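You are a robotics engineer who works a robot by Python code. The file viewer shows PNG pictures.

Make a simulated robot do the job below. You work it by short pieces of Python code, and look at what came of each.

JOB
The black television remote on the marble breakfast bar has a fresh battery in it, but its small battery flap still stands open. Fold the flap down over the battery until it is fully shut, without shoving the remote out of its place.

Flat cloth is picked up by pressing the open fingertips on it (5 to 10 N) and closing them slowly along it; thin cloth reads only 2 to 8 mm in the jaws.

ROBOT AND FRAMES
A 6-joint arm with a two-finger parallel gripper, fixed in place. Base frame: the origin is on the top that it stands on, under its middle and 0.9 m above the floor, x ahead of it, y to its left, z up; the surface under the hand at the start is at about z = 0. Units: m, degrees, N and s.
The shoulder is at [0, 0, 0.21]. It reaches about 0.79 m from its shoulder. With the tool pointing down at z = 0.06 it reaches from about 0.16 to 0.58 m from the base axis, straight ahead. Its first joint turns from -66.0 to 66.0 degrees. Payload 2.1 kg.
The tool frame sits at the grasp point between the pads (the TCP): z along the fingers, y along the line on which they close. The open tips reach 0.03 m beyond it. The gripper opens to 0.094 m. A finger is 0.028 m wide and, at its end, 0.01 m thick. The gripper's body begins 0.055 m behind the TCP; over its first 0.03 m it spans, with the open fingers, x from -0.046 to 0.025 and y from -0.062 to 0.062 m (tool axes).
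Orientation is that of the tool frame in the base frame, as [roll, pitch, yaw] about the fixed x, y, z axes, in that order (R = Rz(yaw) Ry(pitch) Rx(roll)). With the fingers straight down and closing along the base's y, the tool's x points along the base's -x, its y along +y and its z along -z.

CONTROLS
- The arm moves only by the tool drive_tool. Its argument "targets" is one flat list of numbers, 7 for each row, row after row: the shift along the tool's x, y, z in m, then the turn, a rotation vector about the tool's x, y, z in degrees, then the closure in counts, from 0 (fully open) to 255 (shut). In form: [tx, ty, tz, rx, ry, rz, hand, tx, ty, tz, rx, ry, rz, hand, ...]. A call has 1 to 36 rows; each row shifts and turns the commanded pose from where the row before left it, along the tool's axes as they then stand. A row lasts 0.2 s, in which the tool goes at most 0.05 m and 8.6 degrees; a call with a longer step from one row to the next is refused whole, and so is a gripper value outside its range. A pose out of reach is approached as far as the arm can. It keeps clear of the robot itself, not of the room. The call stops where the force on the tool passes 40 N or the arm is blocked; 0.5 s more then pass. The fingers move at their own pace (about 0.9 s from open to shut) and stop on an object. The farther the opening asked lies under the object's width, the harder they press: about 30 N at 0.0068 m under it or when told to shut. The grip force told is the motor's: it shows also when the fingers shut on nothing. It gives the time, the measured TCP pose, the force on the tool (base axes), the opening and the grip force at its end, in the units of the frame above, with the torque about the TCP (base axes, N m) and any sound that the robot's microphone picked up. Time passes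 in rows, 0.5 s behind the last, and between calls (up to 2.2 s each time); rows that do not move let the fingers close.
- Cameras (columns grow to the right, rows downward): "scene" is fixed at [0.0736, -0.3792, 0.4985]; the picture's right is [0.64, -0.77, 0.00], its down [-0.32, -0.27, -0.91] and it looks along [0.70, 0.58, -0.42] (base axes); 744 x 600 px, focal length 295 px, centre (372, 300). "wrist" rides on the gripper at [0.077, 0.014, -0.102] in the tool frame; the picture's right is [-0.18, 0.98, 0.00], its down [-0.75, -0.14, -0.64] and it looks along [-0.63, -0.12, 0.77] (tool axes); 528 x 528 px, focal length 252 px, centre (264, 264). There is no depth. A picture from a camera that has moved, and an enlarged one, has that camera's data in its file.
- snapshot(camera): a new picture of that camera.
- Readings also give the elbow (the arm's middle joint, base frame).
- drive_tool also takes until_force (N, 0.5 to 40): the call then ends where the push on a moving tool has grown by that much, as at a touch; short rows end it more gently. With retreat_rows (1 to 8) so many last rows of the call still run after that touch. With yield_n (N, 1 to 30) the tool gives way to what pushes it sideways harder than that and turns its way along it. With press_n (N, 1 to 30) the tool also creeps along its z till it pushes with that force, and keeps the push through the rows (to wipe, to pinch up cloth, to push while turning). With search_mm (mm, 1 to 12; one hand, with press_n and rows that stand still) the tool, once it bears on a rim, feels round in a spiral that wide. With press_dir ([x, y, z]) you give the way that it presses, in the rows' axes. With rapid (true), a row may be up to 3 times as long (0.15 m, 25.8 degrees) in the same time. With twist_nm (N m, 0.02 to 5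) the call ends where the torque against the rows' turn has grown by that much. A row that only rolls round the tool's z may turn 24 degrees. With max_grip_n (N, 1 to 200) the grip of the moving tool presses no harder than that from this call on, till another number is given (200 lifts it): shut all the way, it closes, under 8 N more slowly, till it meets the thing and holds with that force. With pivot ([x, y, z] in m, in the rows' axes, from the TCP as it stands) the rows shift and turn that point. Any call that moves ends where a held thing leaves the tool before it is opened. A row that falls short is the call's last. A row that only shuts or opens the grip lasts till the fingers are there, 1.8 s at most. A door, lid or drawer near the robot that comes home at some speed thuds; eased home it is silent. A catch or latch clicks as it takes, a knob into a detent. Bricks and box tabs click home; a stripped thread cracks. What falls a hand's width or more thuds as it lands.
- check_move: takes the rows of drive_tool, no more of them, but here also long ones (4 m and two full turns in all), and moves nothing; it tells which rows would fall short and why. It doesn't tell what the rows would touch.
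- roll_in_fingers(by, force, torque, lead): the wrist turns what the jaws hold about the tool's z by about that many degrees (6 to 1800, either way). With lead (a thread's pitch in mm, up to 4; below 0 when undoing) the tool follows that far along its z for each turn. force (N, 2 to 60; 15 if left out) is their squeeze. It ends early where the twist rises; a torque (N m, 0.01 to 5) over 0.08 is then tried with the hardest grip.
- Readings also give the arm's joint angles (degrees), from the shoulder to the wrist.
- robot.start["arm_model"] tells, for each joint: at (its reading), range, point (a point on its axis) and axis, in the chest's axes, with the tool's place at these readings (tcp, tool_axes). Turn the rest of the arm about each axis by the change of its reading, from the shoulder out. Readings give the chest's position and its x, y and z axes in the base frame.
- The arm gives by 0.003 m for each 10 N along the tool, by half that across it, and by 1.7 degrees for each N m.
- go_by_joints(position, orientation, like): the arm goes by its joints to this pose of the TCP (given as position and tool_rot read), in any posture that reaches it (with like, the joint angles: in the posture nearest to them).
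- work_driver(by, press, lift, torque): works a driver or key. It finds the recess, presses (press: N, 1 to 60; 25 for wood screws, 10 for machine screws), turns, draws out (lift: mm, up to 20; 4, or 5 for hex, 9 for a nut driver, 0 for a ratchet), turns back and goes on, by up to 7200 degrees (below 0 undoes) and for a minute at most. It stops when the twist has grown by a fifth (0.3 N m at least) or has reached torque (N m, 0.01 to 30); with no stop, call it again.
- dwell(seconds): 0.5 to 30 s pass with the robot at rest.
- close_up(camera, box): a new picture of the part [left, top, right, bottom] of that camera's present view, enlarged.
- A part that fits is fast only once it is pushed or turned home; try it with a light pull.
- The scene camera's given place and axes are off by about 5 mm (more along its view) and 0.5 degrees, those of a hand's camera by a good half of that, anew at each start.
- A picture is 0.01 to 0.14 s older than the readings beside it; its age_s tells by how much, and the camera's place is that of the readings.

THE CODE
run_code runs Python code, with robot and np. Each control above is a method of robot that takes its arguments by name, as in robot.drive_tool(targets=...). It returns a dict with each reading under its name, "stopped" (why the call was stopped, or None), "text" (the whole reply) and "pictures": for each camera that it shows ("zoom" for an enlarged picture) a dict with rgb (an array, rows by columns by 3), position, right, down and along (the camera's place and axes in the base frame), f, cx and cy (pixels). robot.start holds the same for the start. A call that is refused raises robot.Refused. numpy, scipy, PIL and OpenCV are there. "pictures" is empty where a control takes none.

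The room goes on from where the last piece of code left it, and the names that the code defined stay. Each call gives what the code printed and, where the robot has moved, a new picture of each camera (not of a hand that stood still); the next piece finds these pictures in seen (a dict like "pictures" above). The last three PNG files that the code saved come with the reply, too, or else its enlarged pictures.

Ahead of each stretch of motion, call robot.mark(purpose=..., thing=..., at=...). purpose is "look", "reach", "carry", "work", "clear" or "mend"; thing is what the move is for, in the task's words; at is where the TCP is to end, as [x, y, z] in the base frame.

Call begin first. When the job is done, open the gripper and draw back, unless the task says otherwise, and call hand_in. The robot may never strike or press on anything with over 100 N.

Request:
begin()

```text
The code runs in /workdir/runs/start0.
clock: 0.0
position: [0.2832, -0.0436, 0.2247]
tool_rot: [179.9, 0.0, -180.0]
wrist_force: [0.4, 1.0, 0.2]
ft_torque: [-0.01, -0.03, 0.01]
width: 0.0943
grasp_force: 0.1
joint angles: [8.9, -14.3, 0.0, 97.4, 0.0, 90.0, -8.9]
elbow: [-0.0593, 0.0105, 0.4522]
chest position: [-0.0007, -0.0, 0.2102]
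chest axes: [[1.0, 0.0, 0.0], [0.0, 1.0, 0.0], [0.0, 0.0, 1.0]]
at 0 s; pictures: scene, wrist
```

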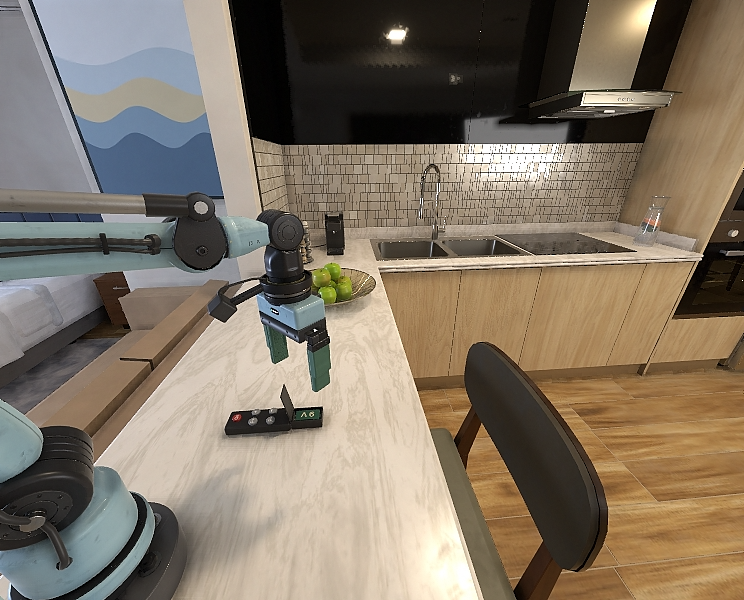

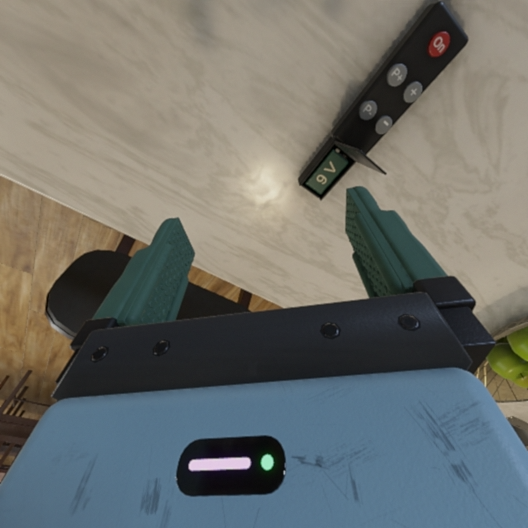

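```python
from PIL import Image
print(robot.start.keys())
for k,p in robot.start['pictures'].items():
    print(k,{a:b for a,b in p.items() if a!='rgb'})
print(robot.start['arm_model'])
a=robot.close_up(camera='scene',box=[215,360,335,460]); zs=a['pictures']['zoom']
b=robot.close_up(camera='wrist',box=[290,110,400,220]); zw=b['pictures']['zoom']
c=robot.close_up(camera='wrist',box=[280,0,490,210]); zw2=c['pictures']['zoom']
for z in (zs,zw,zw2): print(z['rgb'].shape,{a:b for a,b in z.items() if a!='rgb'})
```

```text
dict_keys(['stopped', 'text', 'clock', 'position', 'tool_rot', 'wrist_force', 'ft_torque', 'width', 'grasp_force', 'joint angles', 'elbow', 'chest position', 'chest axes', 'pictures', 'arm_model'])
scene {'position': array([ 0.0736, -0.3792,  0.4985]), 'right': array([ 0.6364, -0.7714,  0.    ]), 'down': array([-0.3234, -0.2668, -0.9079]), 'along': array([ 0.7003,  0.5778, -0.4192]), 'f': 294.8, 'cx': 372.0, 'cy': 300.0, 'age_s': 0.139}
wrist {'position': array([ 0.2058, -0.0291,  0.3265]), 'right': array([1.849e-01, 9.827e-01, 3.000e-04]), 'down': array([ 0.7536, -0.142 ,  0.6418]), 'along': array([ 0.6308, -0.1184, -0.7668]), 'f': 251.8, 'cx': 264.0, 'cy': 264.0, 'age_s': 0.123}
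{'at': [8.92, -14.31, 0.0, 97.42, 0.0, 89.99, -8.92], 'range': [[-64.0, 64.0], [-52.0, 84.0], [0.0, 0.0], [28.0, 167.0], [-164.0, 164.0], [-115.0, 115.0], [-172.0, 172.0]], 'point': [[0.0, 0.0, -0.11], [0.0, 0.0, 0.0], [-0.0183, 0.0029, 0.0727], [-0.061, 0.0096, 0.2423], [0.1839, -0.0288, 0.21], [0.2827, -0.0443, 0.21], [0.2827, -0.0443, 0.149]], 'axis': [[0.0, 0.0, -1.0], [0.0, 0.0, 0.0], [0.0, 0.0, 0.0], [0.0, 0.0, 0.0], [0.9879, -0.155, 0.0], [0.155, 0.9879, 0.0], [0.0002, 0.0, -1.0]], 'slides': [False, False, False, False, False, False, False], 'tcp': [0.2827, -0.0443, 0.014], 'tool_axes': [[-1.0, 0.0, -0.0002], [-0.0001, 1.0, 0.0], [0.0002, 0.0, -1.0]]}
(600, 744, 3) {'position': array([ 0.0736, -0.3792,  0.4985]), 'right': array([ 0.6364, -0.7714,  0.    ]), 'down': array([-0.3234, -0.2668, -0.9079]), 'along': array([ 0.7003,  0.5778, -0.4192]), 'f': 1768.8, 'cx': 954.0, 'cy': -360.0, 'age_s': 0.139}
(528, 528, 3) {'position': array([ 0.2058, -0.0291,  0.3265]), 'right': array([1.849e-01, 9.827e-01, 3.000e-04]), 'down': array([ 0.7536, -0.142 ,  0.6418]), 'along': array([ 0.6308, -0.1184, -0.7668]), 'f': 1208.9, 'cx': -124.8, 'cy': 739.2, 'age_s': 0.123}
(528, 528, 3) {'position': array([ 0.2058, -0.0291,  0.3265]), 'right': array([1.849e-01, 9.827e-01, 3.000e-04]), 'down': array([ 0.7536, -0.142 ,  0.6418]), 'along': array([ 0.6308, -0.1184, -0.7668]), 'f': 633.2, 'cx': -40.2, 'cy': 663.8, 'age_s': 0.123}
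at 0 s; pictures: 002_zoom.png, 003_zoom.png, 004_zoom.png
```

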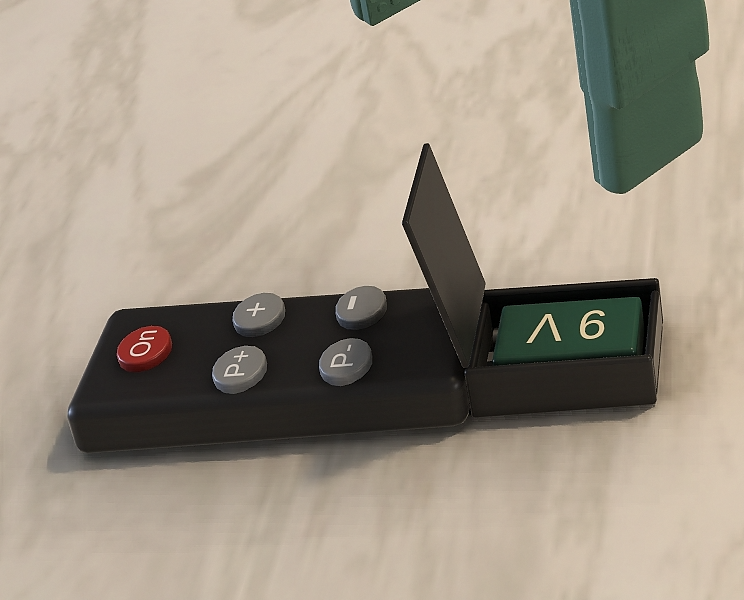

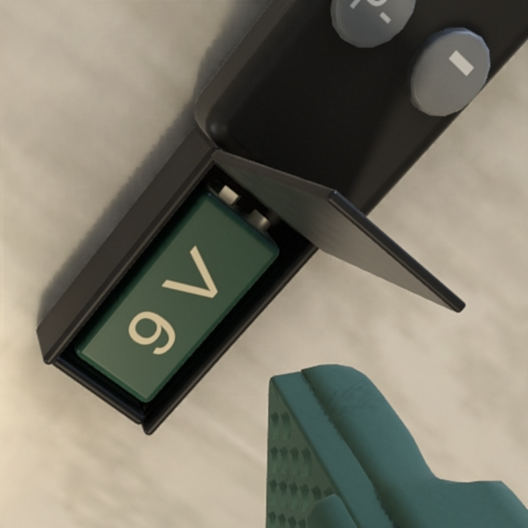

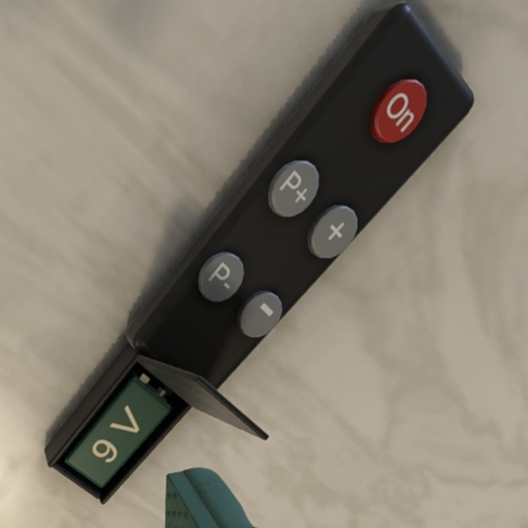

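```python
def ray(p,u,v):
    d=p['along']+p['right']*(u-p['cx'])/p['f']+p['down']*(v-p['cy'])/p['f']
    return np.array(p['position']),d/np.linalg.norm(d)
def tri(*rs):
    A=np.zeros((3,3));b=np.zeros(3)
    for o,d in rs:
        M=np.eye(3)-np.outer(d,d);A+=M;b+=M@o
    x=np.linalg.solve(A,b)
    return x,[np.linalg.norm(np.cross(x-o,d)) for o,d in rs]
def onz(r,z):
    o,d=r;return o+d*(z-o[2])/d[2]
def proj(p,x):
    q=np.array(x)-p['position'];return np.array([p['cx']+p['f']*(q@p['right'])/(q@p['along']),p['cy']+p['f']*(q@p['down'])/(q@p['along'])])
np.set_printoptions(precision=4,suppress=True)
pts={'topN':((404,222),zw,(333,193)),'topF':((427,144),zw,(462,308)),'hN':((466,368),zw,(215,153)),'hF':((485,290),zw,(318,248)),
'eN':((654,358),zw,(47,361)),'eF':((658,279),zw,(148,434)),'eNb':((656,403),zw,(38,330)),
'On':((144,347),zw2,(401,112)),'P+':((239,367),zw2,(295,188)),'+':((258,312),zw2,(335,231)),'P-':((345,360),zw2,(222,276)),'-':((361,305),zw2,(262,314))}
P={}
for k,(s,z,w) in pts.items():
    x,e=tri(ray(zs,*s),ray(z,*w));P[k]=x;print(k,x,np.round(e,4))
```

```text
topN [0.2952 0.0425 0.0839] [0.0066 0.0066]
topF [0.3246 0.0716 0.08  ] [0.0066 0.0066]
hN [0.3036 0.0341 0.0181] [0.007 0.007]
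hF [0.3318 0.0606 0.0146] [0.0066 0.0066]
eN [ 0.3505 -0.0089  0.0118] [0.0071 0.0071]
eF [0.3768 0.0175 0.0113] [0.0066 0.0066]
eNb [ 0.3493 -0.0093 -0.0081] [0.0069 0.0069]
On [0.2357 0.1223 0.0274] [0.0078 0.0078]
P+ [0.252  0.0902 0.0252] [0.0077 0.0077]
+ [0.2696 0.1086 0.0238] [0.0079 0.0079]
P- [0.2776 0.0671 0.0216] [0.0076 0.0076]
- [0.2962 0.0862 0.0193] [0.0077 0.0077]
at 0 s; pictures: none, as the robot has not moved
```

```python
for k,(s,z,w) in pts.items():
    h={'eNb':0,'topN':0.086,'topF':0.086}.get(k,0.022)
    print(k,onz(ray(zs,*s),h),onz(ray(z,*w),h))
zf=robot.close_up(camera='scene',box=[240,300,364,400])['pictures']['zoom']
zl=robot.close_up(camera='wrist',box=[110,200,220,310])['pictures']['zoom']
zr=robot.close_up(camera='wrist',box=[325,170,435,280])['pictures']['zoom']
```

```text
topN [0.3011 0.0402 0.086 ] [0.2878 0.0433 0.086 ]
topF [0.3283 0.066  0.086 ] [0.3149 0.0698 0.086 ]
hN [0.309 0.03  0.022] [0.2954 0.0349 0.022 ]
hF [0.3348 0.0539 0.022 ] [0.3221 0.0596 0.022 ]
eN [ 0.3525 -0.0161  0.022 ] [ 0.3384 -0.0084  0.022 ]
eF [0.3778 0.0101 0.022 ] [0.3639 0.0165 0.022 ]
eNb [ 0.3525 -0.0148  0.    ] [ 0.3387 -0.0085  0.    ]
On [0.244  0.1231 0.022 ] [0.2294 0.1294 0.022 ]
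P+ [0.2601 0.0898 0.022 ] [0.2454 0.0949 0.022 ]
+ [0.2775 0.1072 0.022 ] [0.2627 0.1126 0.022 ]
P- [0.2848 0.0647 0.022 ] [0.2703 0.0695 0.022 ]
- [0.3025 0.082  0.022 ] [0.288  0.0874 0.022 ]
at 0 s; pictures: 005_zoom.png, 006_zoom.png, 007_zoom.png
```

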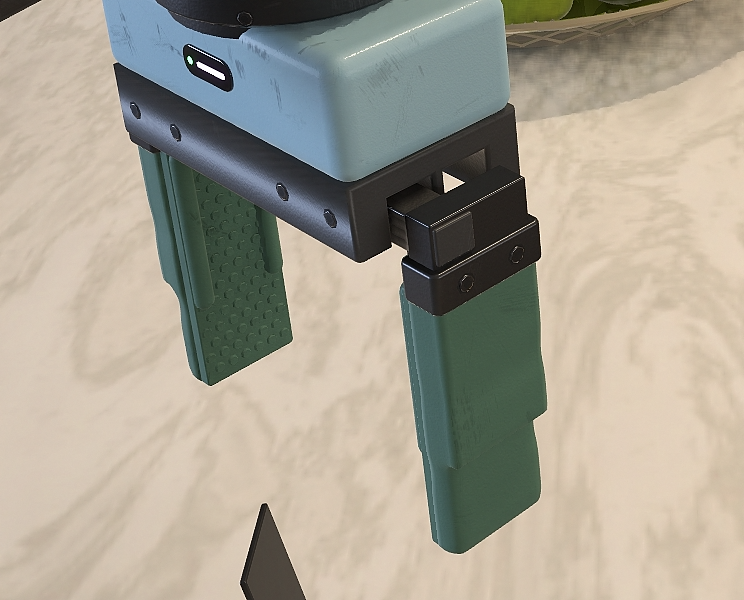

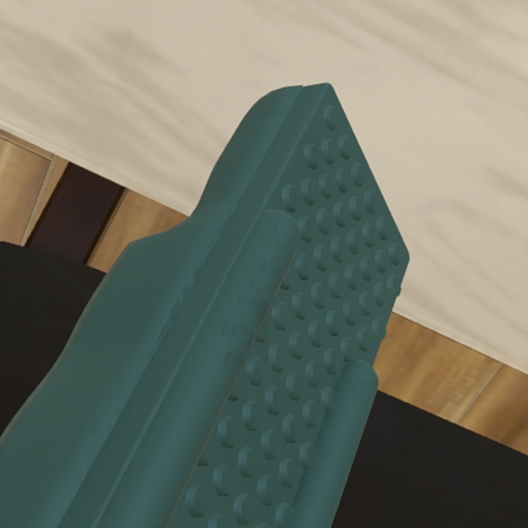

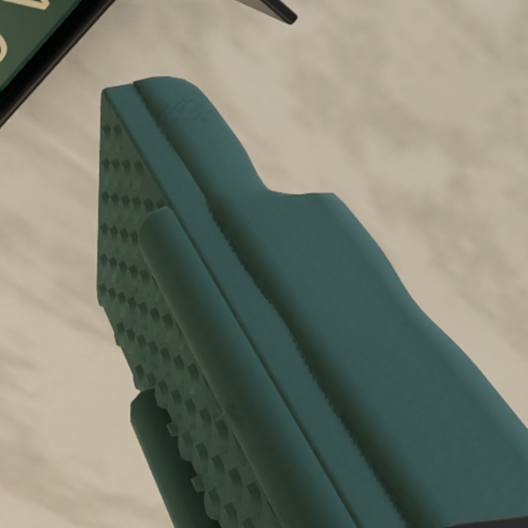

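```python
from scipy.spatial.transform import Rotation as Rot
def RR(rpy): return Rot.from_euler('xyz',rpy,degrees=True).as_matrix()
p0=np.array(robot.start['position']);R0=RR(robot.start['tool_rot'])
w=0.094/2
obs=[(zl,(0.014,-w,0.03),(329,83)),(zl,(-0.014,-w,0.03),(410,258)),(zr,(0.014,w,0.03),(102,89)),(zr,(-0.014,w,0.03),(97,302)),
(zf,(0.014,w,0.03),(210,386)),(zf,(-0.014,w,0.03),(293,341)),(zf,(0.014,-w,0.03),(433,540)),(zf,(0.014,-w-.01,0.03),(452,556)),(zf,(-0.014,-w-.01,0.03),(543,498))]
for z,t,uv in obs:
    X=p0+R0@np.array(t);pr=proj(z,X);dist=(X-z['position'])@z['along']
    print(t,pr,uv,(np.array(uv)-pr)/z['f']*dist*1000)
```

```text
(0.014, -0.047, 0.03) [342.4543  77.9736] (329, 83) [-1.6516  0.617 ]
(-0.014, -0.047, 0.03) [422.3435 255.9687] (410, 258) [-1.6955  0.279 ]
(0.014, 0.047, 0.03) [92.1751 86.425 ] (102, 89) [1.1146 0.2921]
(-0.014, 0.047, 0.03) [ 88.6812 292.8274] (97, 302) [1.0652 1.1746]
(0.014, 0.047, 0.03) [169.9671 402.2918] (210, 386) [10.9858 -4.4708]
(-0.014, 0.047, 0.03) [256.5324 354.9551] (293, 341) [10.4117 -3.9843]
(0.014, -0.047, 0.03) [389.1871 556.4044] (433, 540) [10.6795 -3.9986]
(0.014, -0.057, 0.03) [415.7987 575.1124] (452, 556) [ 8.7061 -4.5963]
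(-0.014, -0.057, 0.03) [503.2064 513.7761] (543, 498) [10.0111 -3.9689]
at 0 s; pictures: none, as the robot has not moved
```

```python
from scipy.optimize import least_squares
def camfix(p,dp,dr,Rt=None):
    q=dict(p)
    if Rt is not None: dp=Rt@dp;dr=Rt@dr
    M=Rot.from_rotvec(dr).as_matrix()
    q['position']=p['position']+dp
    for k in('right','down','along'):q[k]=M@p[k]
    return q
def model(m):
    hx,hy,yaw,H,L,W,ang,Lf,bo,b1,b2,bw,bh=m
    d=np.array([np.cos(yaw),np.sin(yaw),0]);n=np.array([-np.sin(yaw),np.cos(yaw),0]);Z=np.array([0,0,1.]);h=np.array([hx,hy,0])
    f=d*np.cos(ang)+Z*np.sin(ang)
    return {'topN':h+Z*H+f*Lf-n*W/2,'topF':h+Z*H+f*Lf+n*W/2,'hN':h+Z*H-n*W/2,'hF':h+Z*H+n*W/2,'eN':h+Z*H+d*L-n*W/2,'eF':h+Z*H+d*L+n*W/2,'eNb':h+d*L-n*W/2,
    'On':h-d*bo+Z*bh,'P+':h-d*b1-n*bw+Z*bh,'+':h-d*b1+n*bw+Z*bh,'P-':h-d*b2-n*bw+Z*bh,'-':h-d*b2+n*bw+Z*bh}
OBS=[]
for k,(s,z,wv) in pts.items():
    OBS+= [(k,zs,None,s),(k,z,R0,wv)]
def res(x):
    M=model(x[:13]);r=[]
    def cf(z,Rt): return camfix(z,x[13:16],x[16:19]) if Rt is None else camfix(z,x[19:22],x[22:25],Rt)
    for k,z,Rt,uv in OBS:
        r+=list((proj(cf(z,Rt),M[k])-uv)/z['f']/0.002)
    for z,t,uv in obs[:7]:
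        t=np.array(t);t=t+np.array([np.sign(t[0])*x[25],np.sign(t[1])*x[26],x[27]])
        r+=list((proj(cf(z,None if z is zf else R0),p0+R0@t)-uv)/z['f']/0.002)
    r+=list(x[13:16]/0.005)+list(x[16:19]/0.008)+list(x[19:22]/0.003)+list(x[22:25]/0.005)+list(x[25:28]/0.001)
    return np.array(r)
x0=np.r_[0.31,0.047,-0.78,0.022,0.06,0.036,1.8,0.062,0.115,0.08,0.045,0.012,0.025,np.zeros(15)]
S=least_squares(res,x0,x_scale=0.01);X=S.x
print(X,S.cost,np.degrees(X[[2,6]]));print(np.sqrt(np.diag(np.linalg.inv(S.jac.T@S.jac))))
```

```text
[ 0.3092  0.0462 -0.7898  0.021   0.0607  0.0363  1.7499  0.0677  0.1125
  0.0776  0.0424  0.0123  0.0232 -0.0028  0.0022  0.      0.0022  0.0113
  0.0102 -0.0005  0.0008  0.0024  0.0056 -0.0025 -0.0018 -0.0001  0.0006
 -0.0003] 11.453026429991471 [-45.2499 100.261 ]
[0.001  0.001  0.0053 0.0013 0.0006 0.0005 0.0076 0.0009 0.0009 0.0007
 0.0005 0.0003 0.0017 0.0027 0.0032 0.0028 0.0046 0.0046 0.0048 0.001
 0.0007 0.0016 0.0038 0.0041 0.0029 0.0002 0.0005 0.0009]
at 0 s; pictures: none, as the robot has not moved
```

```python
def frame(X):
    yaw=X[2];d=np.array([np.cos(yaw),np.sin(yaw),0]);n=np.array([-np.sin(yaw),np.cos(yaw),0]);return np.array([X[0],X[1],X[3]]),d,n
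Z=np.array([0,0,1.])
h,d,n=frame(X)
Rg=np.column_stack([-n,-d,-Z]);print(np.linalg.det(Rg))
def rows(p,R,path):
    out=[]
    for q,Q,g in path:
        out+=list(R.T@(q-p))+list(Rot.from_matrix(R.T@Q).as_rotvec(degrees=True))+[g];p,R=q,Q
    return [float(v) for v in out]
pg=h-d*0.037+Z*(0.053+0.03)
c1=p0+(pg-p0)*np.array([.5,.5,0.1]);c2=pg+Z*0.075-d*0.004
rv=Rot.from_matrix(R0.T@Rg).as_rotvec()
N=12;path=[]
for i in range(1,N+1):
    t=i/N;s=t*t*(3-2*t)
    q=(1-s)**3*p0+3*(1-s)**2*s*c1+3*(1-s)*s*s*c2+s**3*pg
    t2=min(1,i/10);s2=t2*t2*(3-2*t2)
    path.append((q,R0@Rot.from_rotvec(rv*s2).as_matrix(),min(255,255*i/5)))
    print(q,'s %.3f n %.3f tipz %.3f'%((q-h)@d,(q-h)@n,q[2]-0.03))
T=rows(p0,R0,path)
print(robot.check_move(targets=T)['text'])
```

```text
1.0
[ 0.2832 -0.0402  0.224 ] s 0.043 n -0.079 tipz 0.194
[ 0.2832 -0.0307  0.2217] s 0.036 n -0.073 tipz 0.192
[ 0.283  -0.0164  0.2174] s 0.026 n -0.063 tipz 0.187
[0.2828 0.0009 0.2106] s 0.014 n -0.051 tipz 0.181
[0.2824 0.0195 0.2009] s 0.000 n -0.038 tipz 0.171
[0.2821 0.0373 0.1879] s -0.013 n -0.026 tipz 0.158
[0.2819 0.0522 0.1721] s -0.023 n -0.015 tipz 0.142
[0.2819 0.063  0.1543] s -0.031 n -0.008 tipz 0.124
[0.2822 0.0694 0.1362] s -0.035 n -0.003 tipz 0.106
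[0.2826 0.0721 0.12  ] s -0.037 n -0.001 tipz 0.090
[0.283  0.0725 0.1084] s -0.037 n -0.000 tipz 0.078
[0.2831 0.0725 0.104 ] s -0.037 n 0.000 tipz 0.074
every row is in reach
at 0 s; pictures: scene, wrist
```

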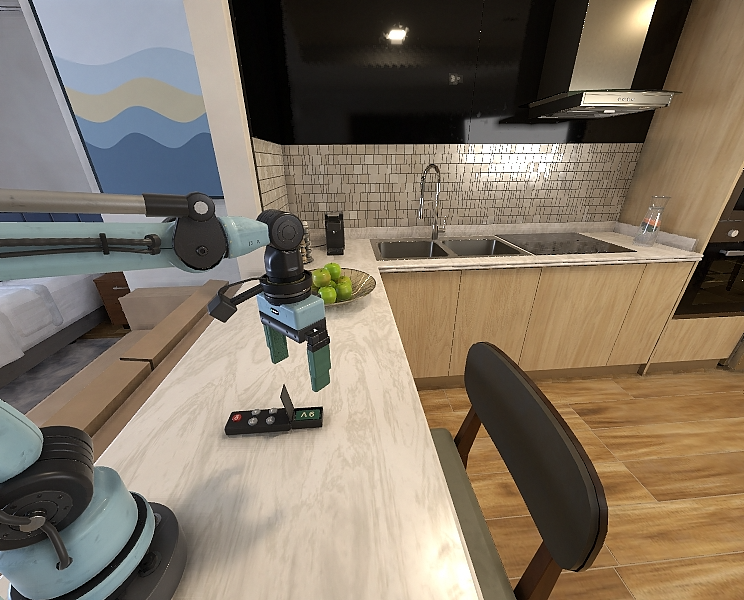

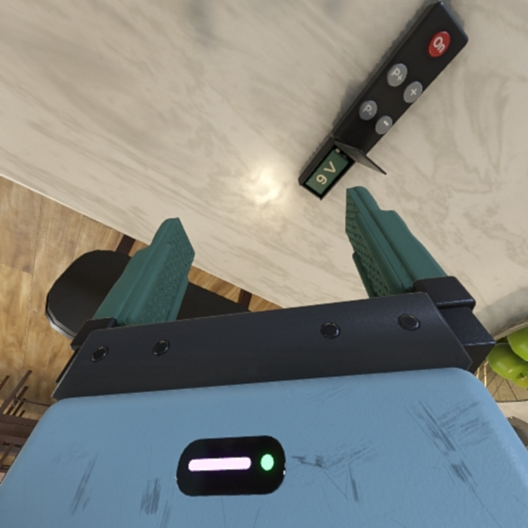

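```python
robot.mark(purpose='reach',thing='battery flap',at=[float(v) for v in pg])
r1=robot.drive_tool(targets=T);print(r1['text'])
p1=np.array(r1['position']);R1=RR(r1['tool_rot'])
zs1=robot.close_up(camera='scene',box=[215,350,339,450])['pictures']['zoom']
pw=robot.snapshot(camera='wrist')['pictures']['wrist']
M=model(X[:13]);print({k:proj(pw,v) for k,v in M.items()})
```

```text
clock: 2.8
position: [0.2834, 0.0713, 0.1036]
tool_rot: [-179.9, -0.2, -135.3]
wrist_force: [0.3, 0.5, 0.0]
ft_torque: [0.01, 0.01, -0.01]
width: 0.0002
grasp_force: 21.4
joint angles: [-14.1, 0.2, 0.0, 130.1, -0.2, 90.1, -30.5]
elbow: [-0.0007, 0.0017, 0.4606]
joints allow a turn about the tool's z of: [200.0, -140.0]
chest position: [-0.0007, -0.0, 0.2102]
chest axes: [[1.0, 0.0, 0.0], [0.0, 1.0, 0.0], [0.0, 0.0, 1.0]]
{'topN': array([210.4843, 215.5763]), 'topF': array([229.6303, 267.909 ]), 'hN': array([209.7738, 173.4625]), 'hF': array([224.0995, 217.0611]), 'eN': array([133.1084, 188.4365]), 'eF': array([155.1252, 228.935 ]), 'eNb': array([143.3865, 178.0175]), 'On': array([368.5952, 170.1088]), 'P+': array([318.1874, 162.1503]), '+': array([319.8886, 194.7695]), 'P-': array([268.6019, 171.6019]), '-': array([274.1665, 202.767 ])}
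at 3 s; pictures: scene, wrist, 011_zoom.png
```

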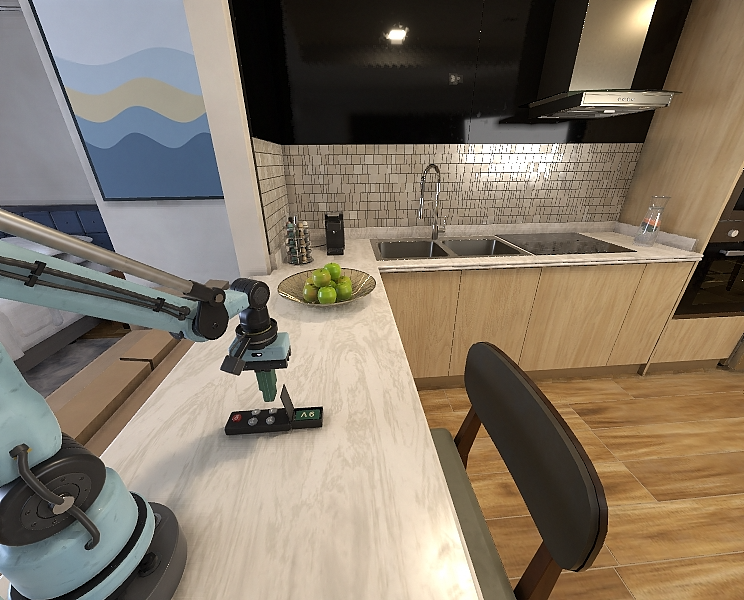

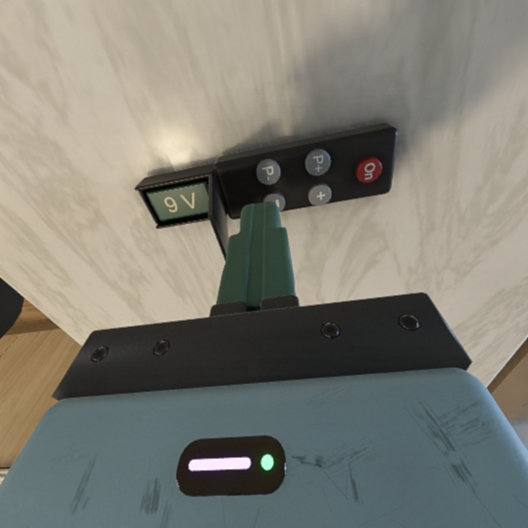

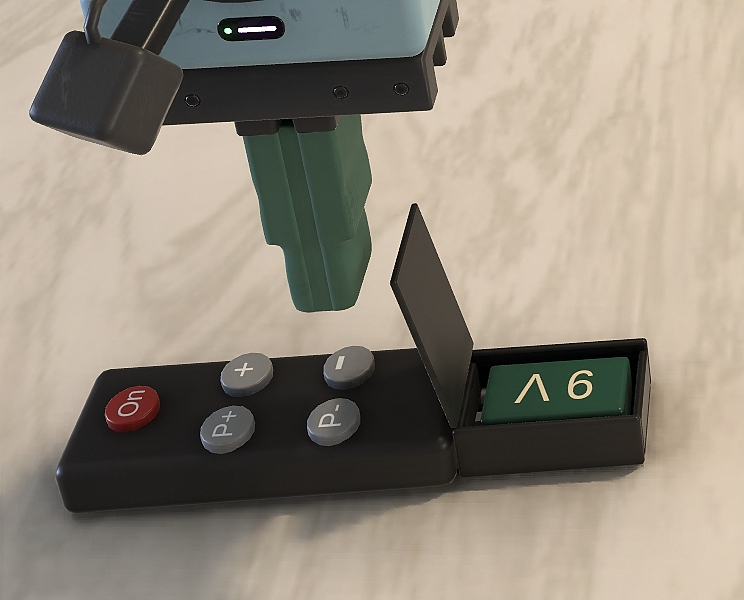

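```python
zw3=robot.close_up(camera='wrist',box=[125,140,257,272])['pictures']['zoom']
zw4=robot.close_up(camera='wrist',box=[230,90,406,266])['pictures']['zoom']
for z in(zw3,zw4):
    c=camfix(z,X[19:22],X[22:25],R1);print({k:np.round(proj(c,v)) for k,v in M.items()})
```

```text
{'topN': array([335., 305.]), 'topF': array([413., 516.]), 'hN': array([336., 132.]), 'hF': array([394., 308.]), 'eN': array([ 26., 191.]), 'eF': array([116., 355.]), 'eNb': array([ 69., 149.]), 'On': array([980., 121.]), 'P+': array([775.,  88.]), '+': array([782., 220.]), 'P-': array([574., 125.]), '-': array([596., 251.])}
{'topN': array([-64., 378.]), 'topF': array([ -5., 537.]), 'hN': array([-63., 249.]), 'hF': array([-20., 381.]), 'eN': array([-295.,  294.]), 'eF': array([-228.,  416.]), 'eNb': array([-264.,  262.]), 'On': array([420., 241.]), 'P+': array([266., 216.]), '+': array([271., 315.]), 'P-': array([116., 244.]), '-': array([132., 339.])}
at 3 s; pictures: 014_zoom.png, 015_zoom.png
```

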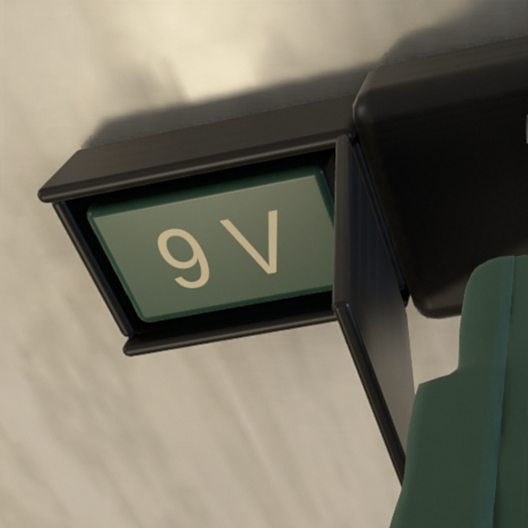

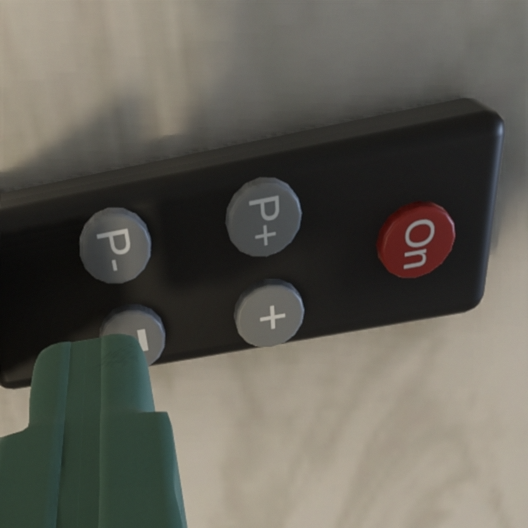

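```python
OBS+=[('topN',zw3,R1,(340,305)),('hN',zw3,R1,(343,138)),('hF',zw3,R1,(400,303)),('eN',zw3,R1,(39,195)),('eF',zw3,R1,(124,355)),('eNb',zw3,R1,(80,150)),
('On',zw4,R1,(417,242)),('P+',zw4,R1,(264,219)),('+',zw4,R1,(270,316)),('P-',zw4,R1,(114,248))]
S=least_squares(res,X,x_scale=0.01);X=S.x
print(X,S.cost,np.degrees(X[[2,6]]));print(np.sqrt(np.diag(np.linalg.inv(S.jac.T@S.jac))))
h,d,n=frame(X)
def cf(z,Rt): return camfix(z,X[13:16],X[16:19]) if Rt is None else camfix(z,X[19:22],X[22:25],Rt)
def loc(x): return np.array([(x-h)@d,(x-h)@n,x[2]])
for k in pts:
    x,e=tri(*[ray(cf(z,Rt),*uv) for kk,z,Rt,uv in OBS if kk==k]);print(k,loc(x),np.round(e,4))
print(loc(p1))
```

```text
[ 0.3091  0.0465 -0.788   0.0213  0.0611  0.0362  1.7498  0.068   0.1126
  0.0775  0.0421  0.0122  0.0244 -0.0045  0.0005  0.0016  0.0036  0.0104
  0.0092  0.0013  0.0022 -0.0007  0.0109 -0.0051  0.0021  0.0002  0.0015
 -0.0012] 24.820006949434635 [-45.1497 100.2536]
[0.0005 0.0004 0.0039 0.0007 0.0004 0.0003 0.0047 0.0006 0.0006 0.0004
 0.0003 0.0002 0.0011 0.0026 0.0027 0.0025 0.0035 0.0038 0.0043 0.0006
 0.0005 0.0008 0.0022 0.0022 0.0024 0.0002 0.0003 0.0008]
topN [-0.0123 -0.0187  0.089 ] [0.0001 0.0001 0.    ]
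topF [-0.0119  0.0189  0.0885] [0.0001 0.0001]
hN [-0.0006 -0.0184  0.0231] [0.0002 0.0003 0.0003]
hF [0.0002 0.0177 0.0217] [0.0004 0.001  0.0009]
eN [ 0.0619 -0.0173  0.0198] [0.0004 0.0003 0.0001]
eF [0.0614 0.0181 0.0212] [0.0002 0.0003 0.0003]
eNb [ 0.0613 -0.0181 -0.0005] [0.0002 0.0004 0.0004]
On [-0.1128  0.0004  0.0238] [0.     0.0002 0.0002]
P+ [-0.0773 -0.0124  0.0247] [0.0001 0.0002 0.0002]
+ [-0.0776  0.012   0.0247] [0.0001 0.0003 0.0002]
P- [-0.0421 -0.0125  0.0246] [0.0001 0.0004 0.0004]
- [-0.0424  0.0126  0.0239] [0.0002 0.0002]
[-0.0358 -0.0007  0.1036]
at 3 s; pictures: none, as the robot has not moved
```

```python
h0=np.array([h[0],h[1],0.0]);Rg=np.column_stack([-n,-d,-Z])
def arc(th,r=0.053):
    a=np.radians(th);t=0.0012
    return h0+d*(r*np.cos(a)-t*np.sin(a)-0.0095)+Z*(0.0225+r*np.sin(a)+t*np.cos(a)+0.03)
e=arc(88)
path=[(p1+(e-p1)*f,Rg,255) for f in (0.2,0.4,0.55,0.67,0.78,0.89,1.0)]
robot.mark(purpose='work',thing='battery flap',at=[float(v) for v in arc(0)])
r2=robot.drive_tool(targets=rows(p1,R1,path));print(r2['text'])
p2=np.array(r2['position']);R2=RR(r2['tool_rot']);print(loc(p2),loc(e))
zs2=robot.close_up(camera='scene',box=[215,350,339,450])['pictures']['zoom']
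zw5=robot.close_up(camera='wrist',box=[150,130,302,282])['pictures']['zoom']
```

```text
clock: 4.5
position: [0.3025, 0.0528, 0.1051]
tool_rot: [-179.8, 0.1, -135.2]
wrist_force: [-0.2, 1.0, 0.2]
ft_torque: [-0.03, -0.01, 0.01]
width: 0.0002
grasp_force: 21.6
joint angles: [-10.0, 3.0, 0.0, 129.1, 0.0, 89.8, -35.0]
elbow: [0.0163, 0.0027, 0.4614]
joints allow a turn about the tool's z of: [200.0, -130.0]
chest position: [-0.0007, -0.0, 0.2102]
chest axes: [[1.0, 0.0, 0.0], [0.0, 1.0, 0.0], [0.0, 0.0, 1.0]]
[-0.0092 -0.0002  0.1051] [-0.0088  0.      0.1055]
at 5 s; pictures: scene, wrist, 017_zoom.png, 018_zoom.png
```

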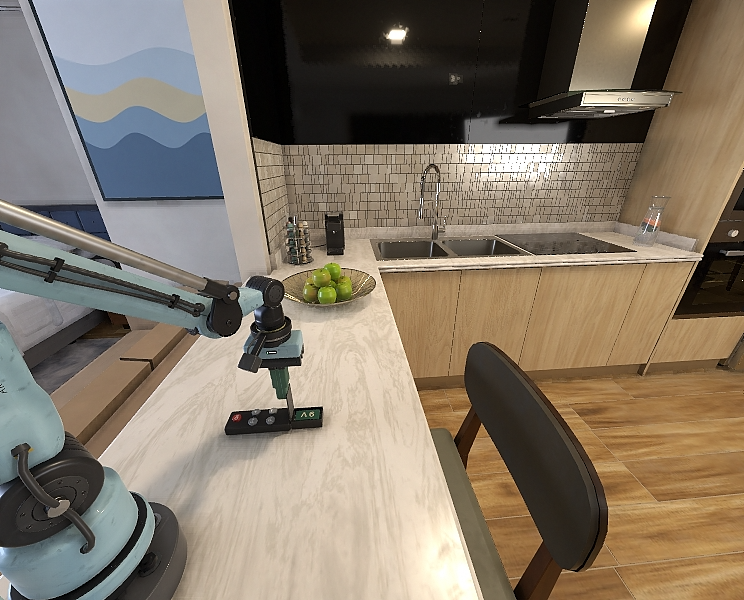

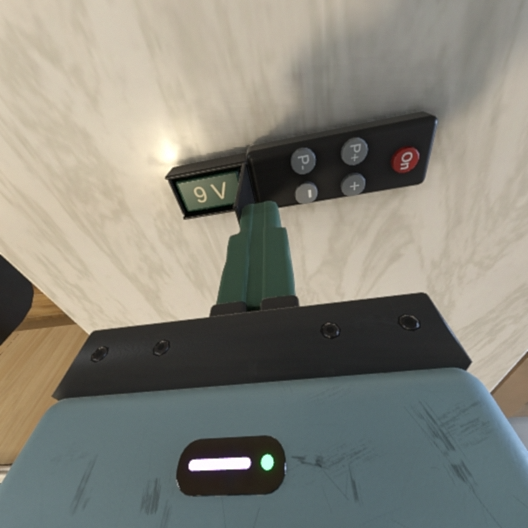

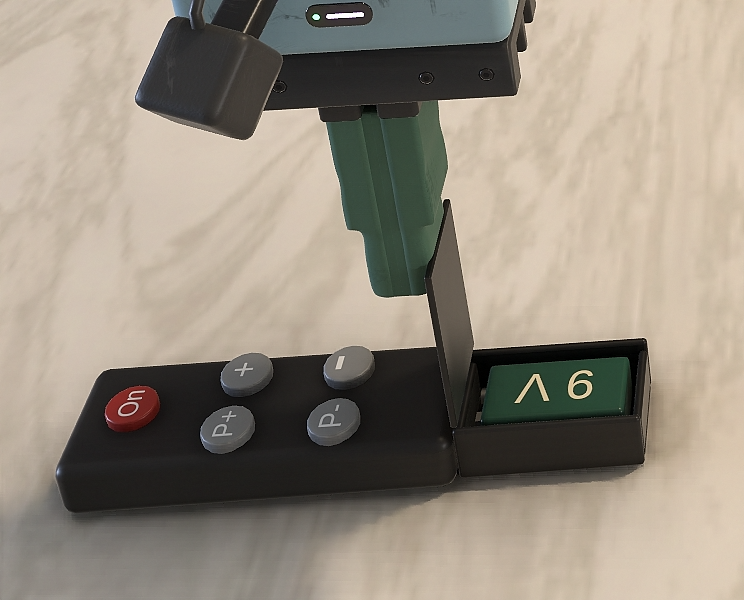

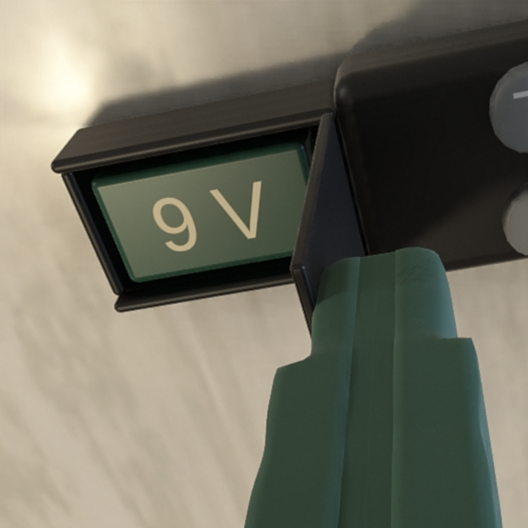

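```python
ths=list(np.arange(83,9,-5.2))+[7,4.5,2.5,1,0]
path=[(arc(t),Rg,255) for t in ths]
r3=robot.drive_tool(targets=rows(p2,R2,path),until_force=5);print(r3['text'])
p3=np.array(r3['position']);R3=RR(r3['tool_rot']);print(loc(p3),loc(arc(0)))
zs3=robot.close_up(camera='scene',box=[215,350,339,450])['pictures']['zoom']
zw6=robot.close_up(camera='wrist',box=[200,110,376,286])['pictures']['zoom']
```

```text
clock: 9.1
position: [0.339, 0.0152, 0.055]
tool_rot: [179.6, 0.3, -135.2]
wrist_force: [1.1, 0.6, 0.2]
ft_torque: [0.02, -0.03, -0.01]
width: 0.0002
grasp_force: 21.7
joint angles: [-2.5, 19.5, 0.0, 141.1, 0.4, 90.1, -42.5]
elbow: [0.0826, 0.0015, 0.4471]
joints allow a turn about the tool's z of: [210.0, -130.0]
chest position: [-0.0007, -0.0, 0.2102]
chest axes: [[1.0, 0.0, 0.0], [0.0, 1.0, 0.0], [0.0, 0.0, 1.0]]
heard: click
stopped in row 20: the force on the tool changed by as much as was asked; the commanded pose now lies on the row's line, as far along as the tool got
[ 0.0432 -0.0009  0.055 ] [ 0.0435 -0.      0.0537]
at 9 s; pictures: scene, wrist, 021_zoom.png, 022_zoom.png
```

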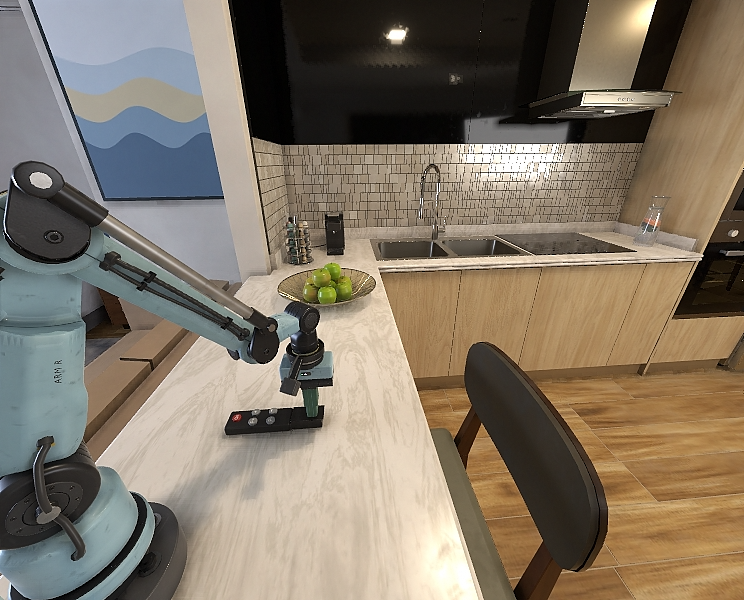

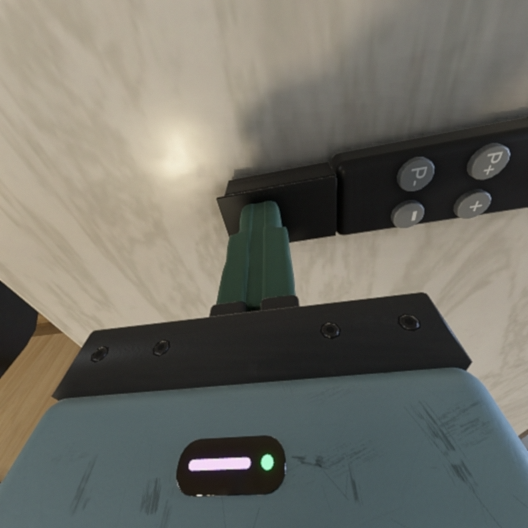

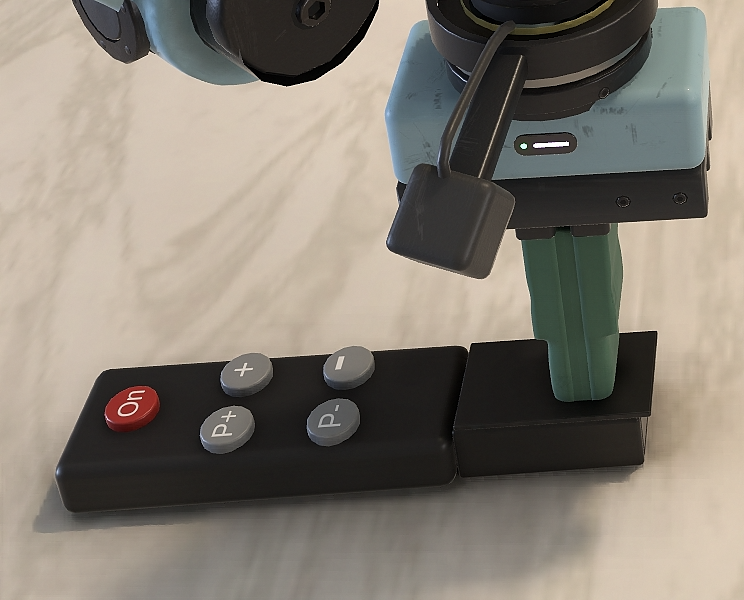

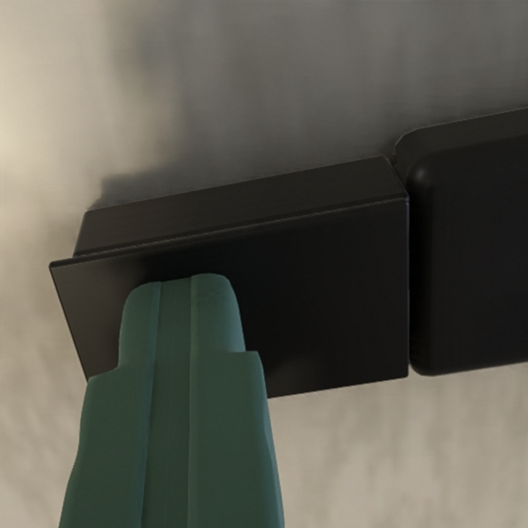

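```python
za=robot.close_up(camera='wrist',box=[208,150,296,238])['pictures']['zoom']
zb=robot.close_up(camera='wrist',box=[260,140,348,228])['pictures']['zoom']
def br(a): return (255*(a/255.)**0.5).astype(np.uint8)
Image.fromarray(br(zw6['rgb'])).resize((1056,1056),Image.LANCZOS).save('a.png')
Image.fromarray(br(np.hstack([za['rgb'],zb['rgb']]))).save('b.png')
Image.fromarray(br(np.vstack([zs2['rgb'][320:490,430:680],zs3['rgb'][320:490,430:680]]))).resize((750,1020),Image.LANCZOS).save('c.png')
for nm,s,w_ in (('tipN',(651,414),(50,264)),('hingeN',(455,428),(408,198)),('hingeF',(471,344),(408,377))):
    x,e=tri(ray(cf(zs3,None),*s),ray(cf(zw6,R3),*w_));print(nm,loc(x),e)
```

```text
tipN [ 0.0651 -0.0187  0.0225] [np.float64(0.0005782759268741868), np.float64(0.0005782759268742319)]
hingeN [-0.001  -0.0209  0.0255] [np.float64(0.0012020279643474594), np.float64(0.001202027964347477)]
hingeF [-0.0021  0.0204  0.0221] [np.float64(0.0008351433424542886), np.float64(0.0008351433424543518)]
at 9 s; pictures: a.png, b.png, c.png
```

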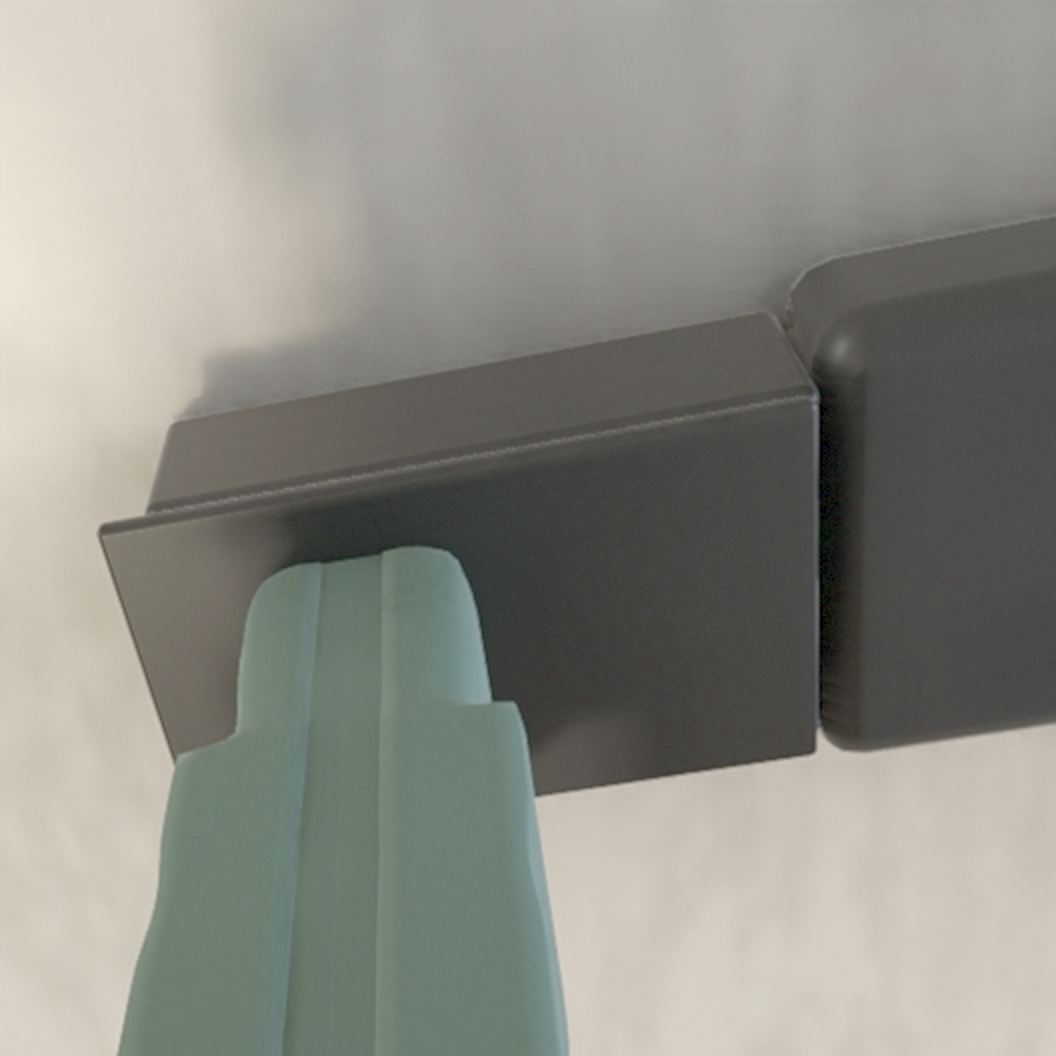

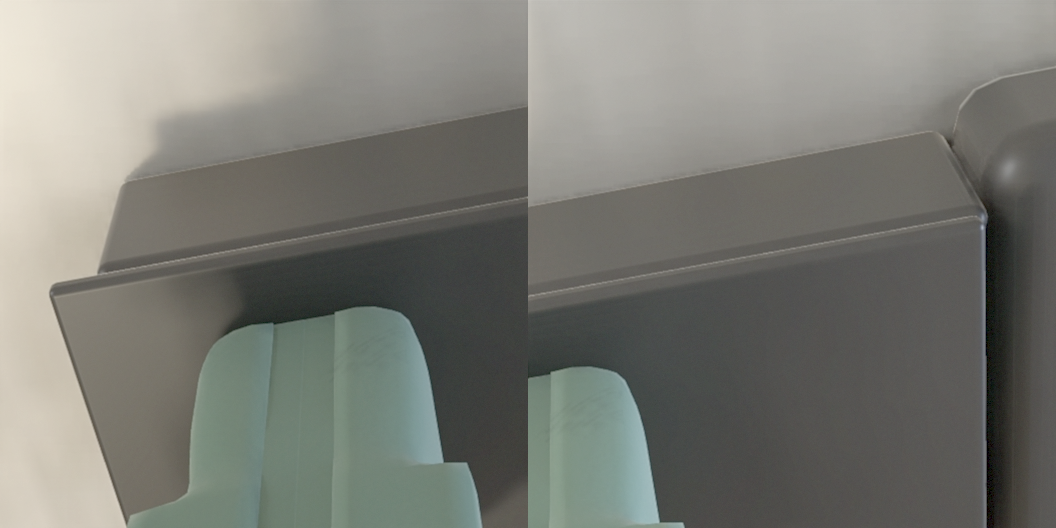

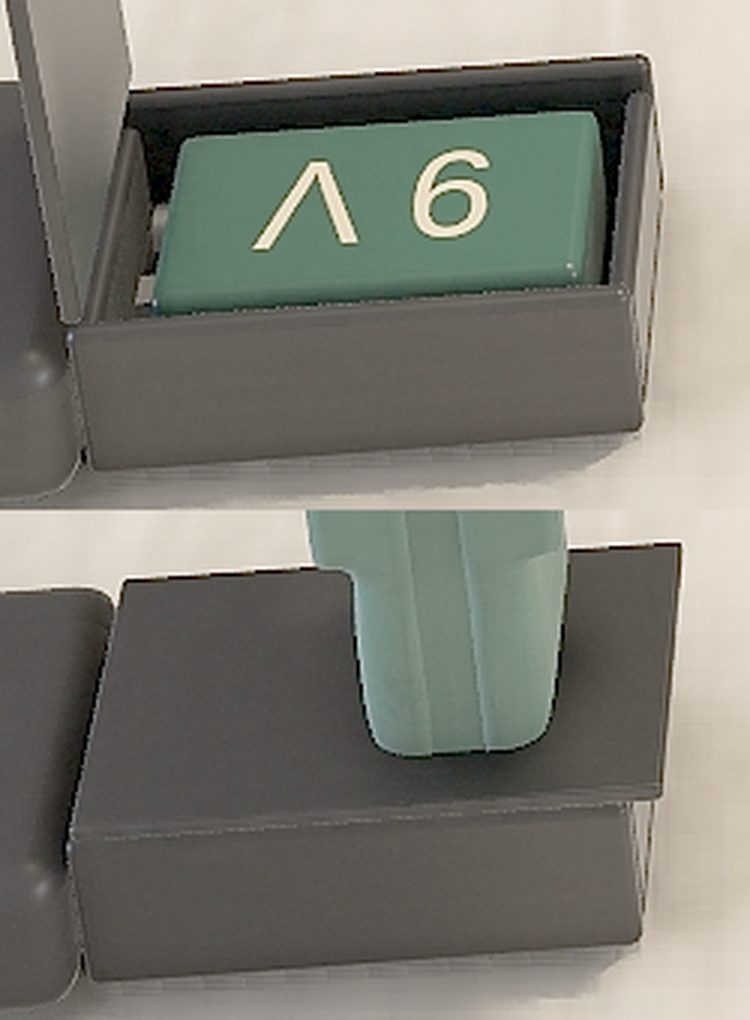

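```python
dz=[0.006,0.02,0.042,0.068,0.092,0.11,0.12]
g=[255,255,170,85,0,0,0]
path=[(p3+Z*a,R3,b) for a,b in zip(dz,g)]
robot.mark(purpose='clear',thing='battery flap',at=[float(v) for v in path[-1][0]])
r4=robot.drive_tool(targets=rows(p3,R3,path));print(r4['text'])
zs4=robot.close_up(camera='scene',box=[215,350,339,450])['pictures']['zoom']
zw7=robot.close_up(camera='wrist',box=[220,80,360,220])['pictures']['zoom']
```

```text
clock: 10.9
position: [0.3395, 0.0166, 0.1761]
tool_rot: [179.6, 0.2, -135.2]
wrist_force: [0.5, -0.1, 0.6]
ft_torque: [-0.01, 0.0, 0.0]
width: 0.0941
grasp_force: 0.1
joint angles: [-2.6, 1.6, 0.0, 110.8, 0.4, 90.2, -42.3]
elbow: [0.0089, 0.002, 0.4571]
joints allow a turn about the tool's z of: [210.0, -130.0]
chest position: [-0.0007, -0.0, 0.2102]
chest axes: [[1.0, 0.0, 0.0], [0.0, 1.0, 0.0], [0.0, 0.0, 1.0]]
at 11 s; pictures: scene, wrist, 027_zoom.png, 028_zoom.png
```

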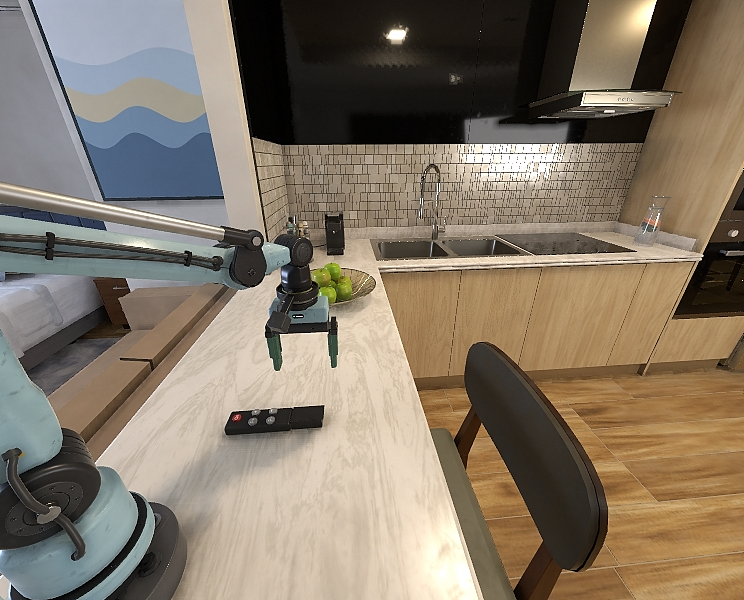

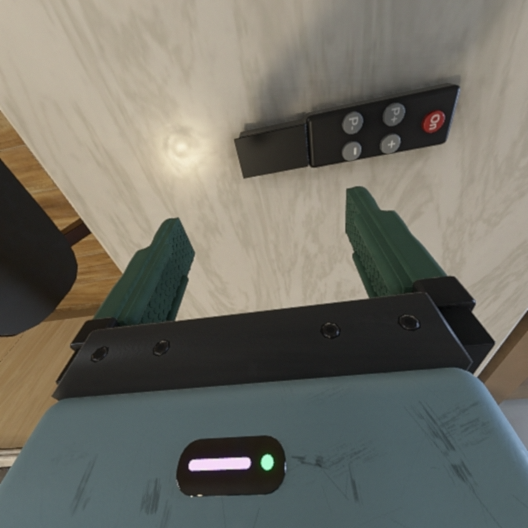

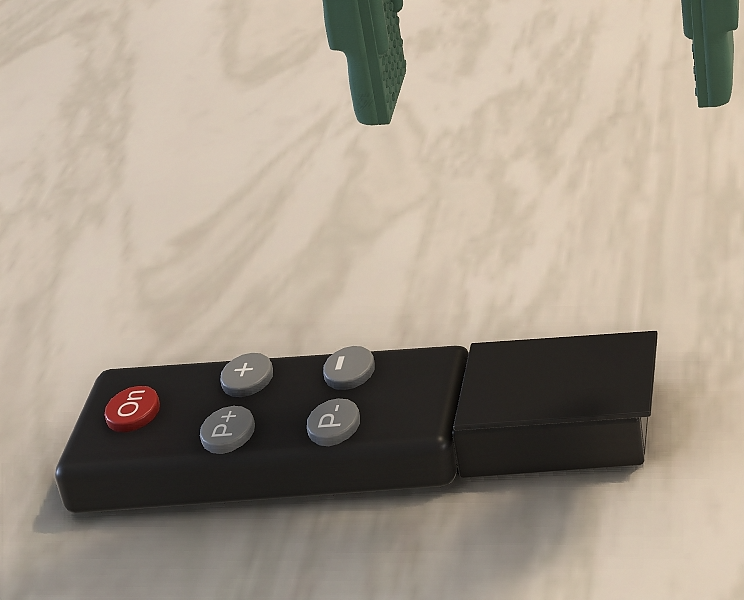

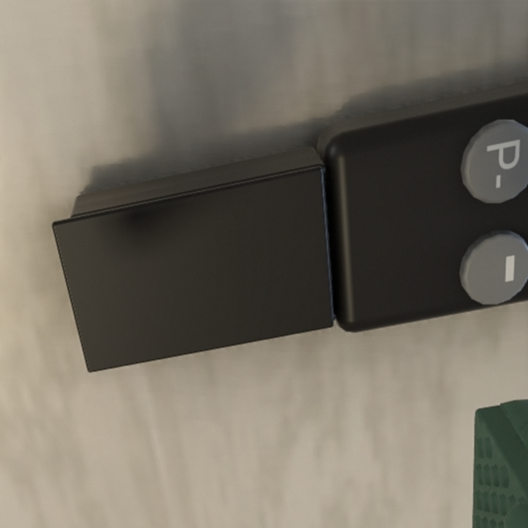

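Request:
hand_in()

```text
Handed in.
```

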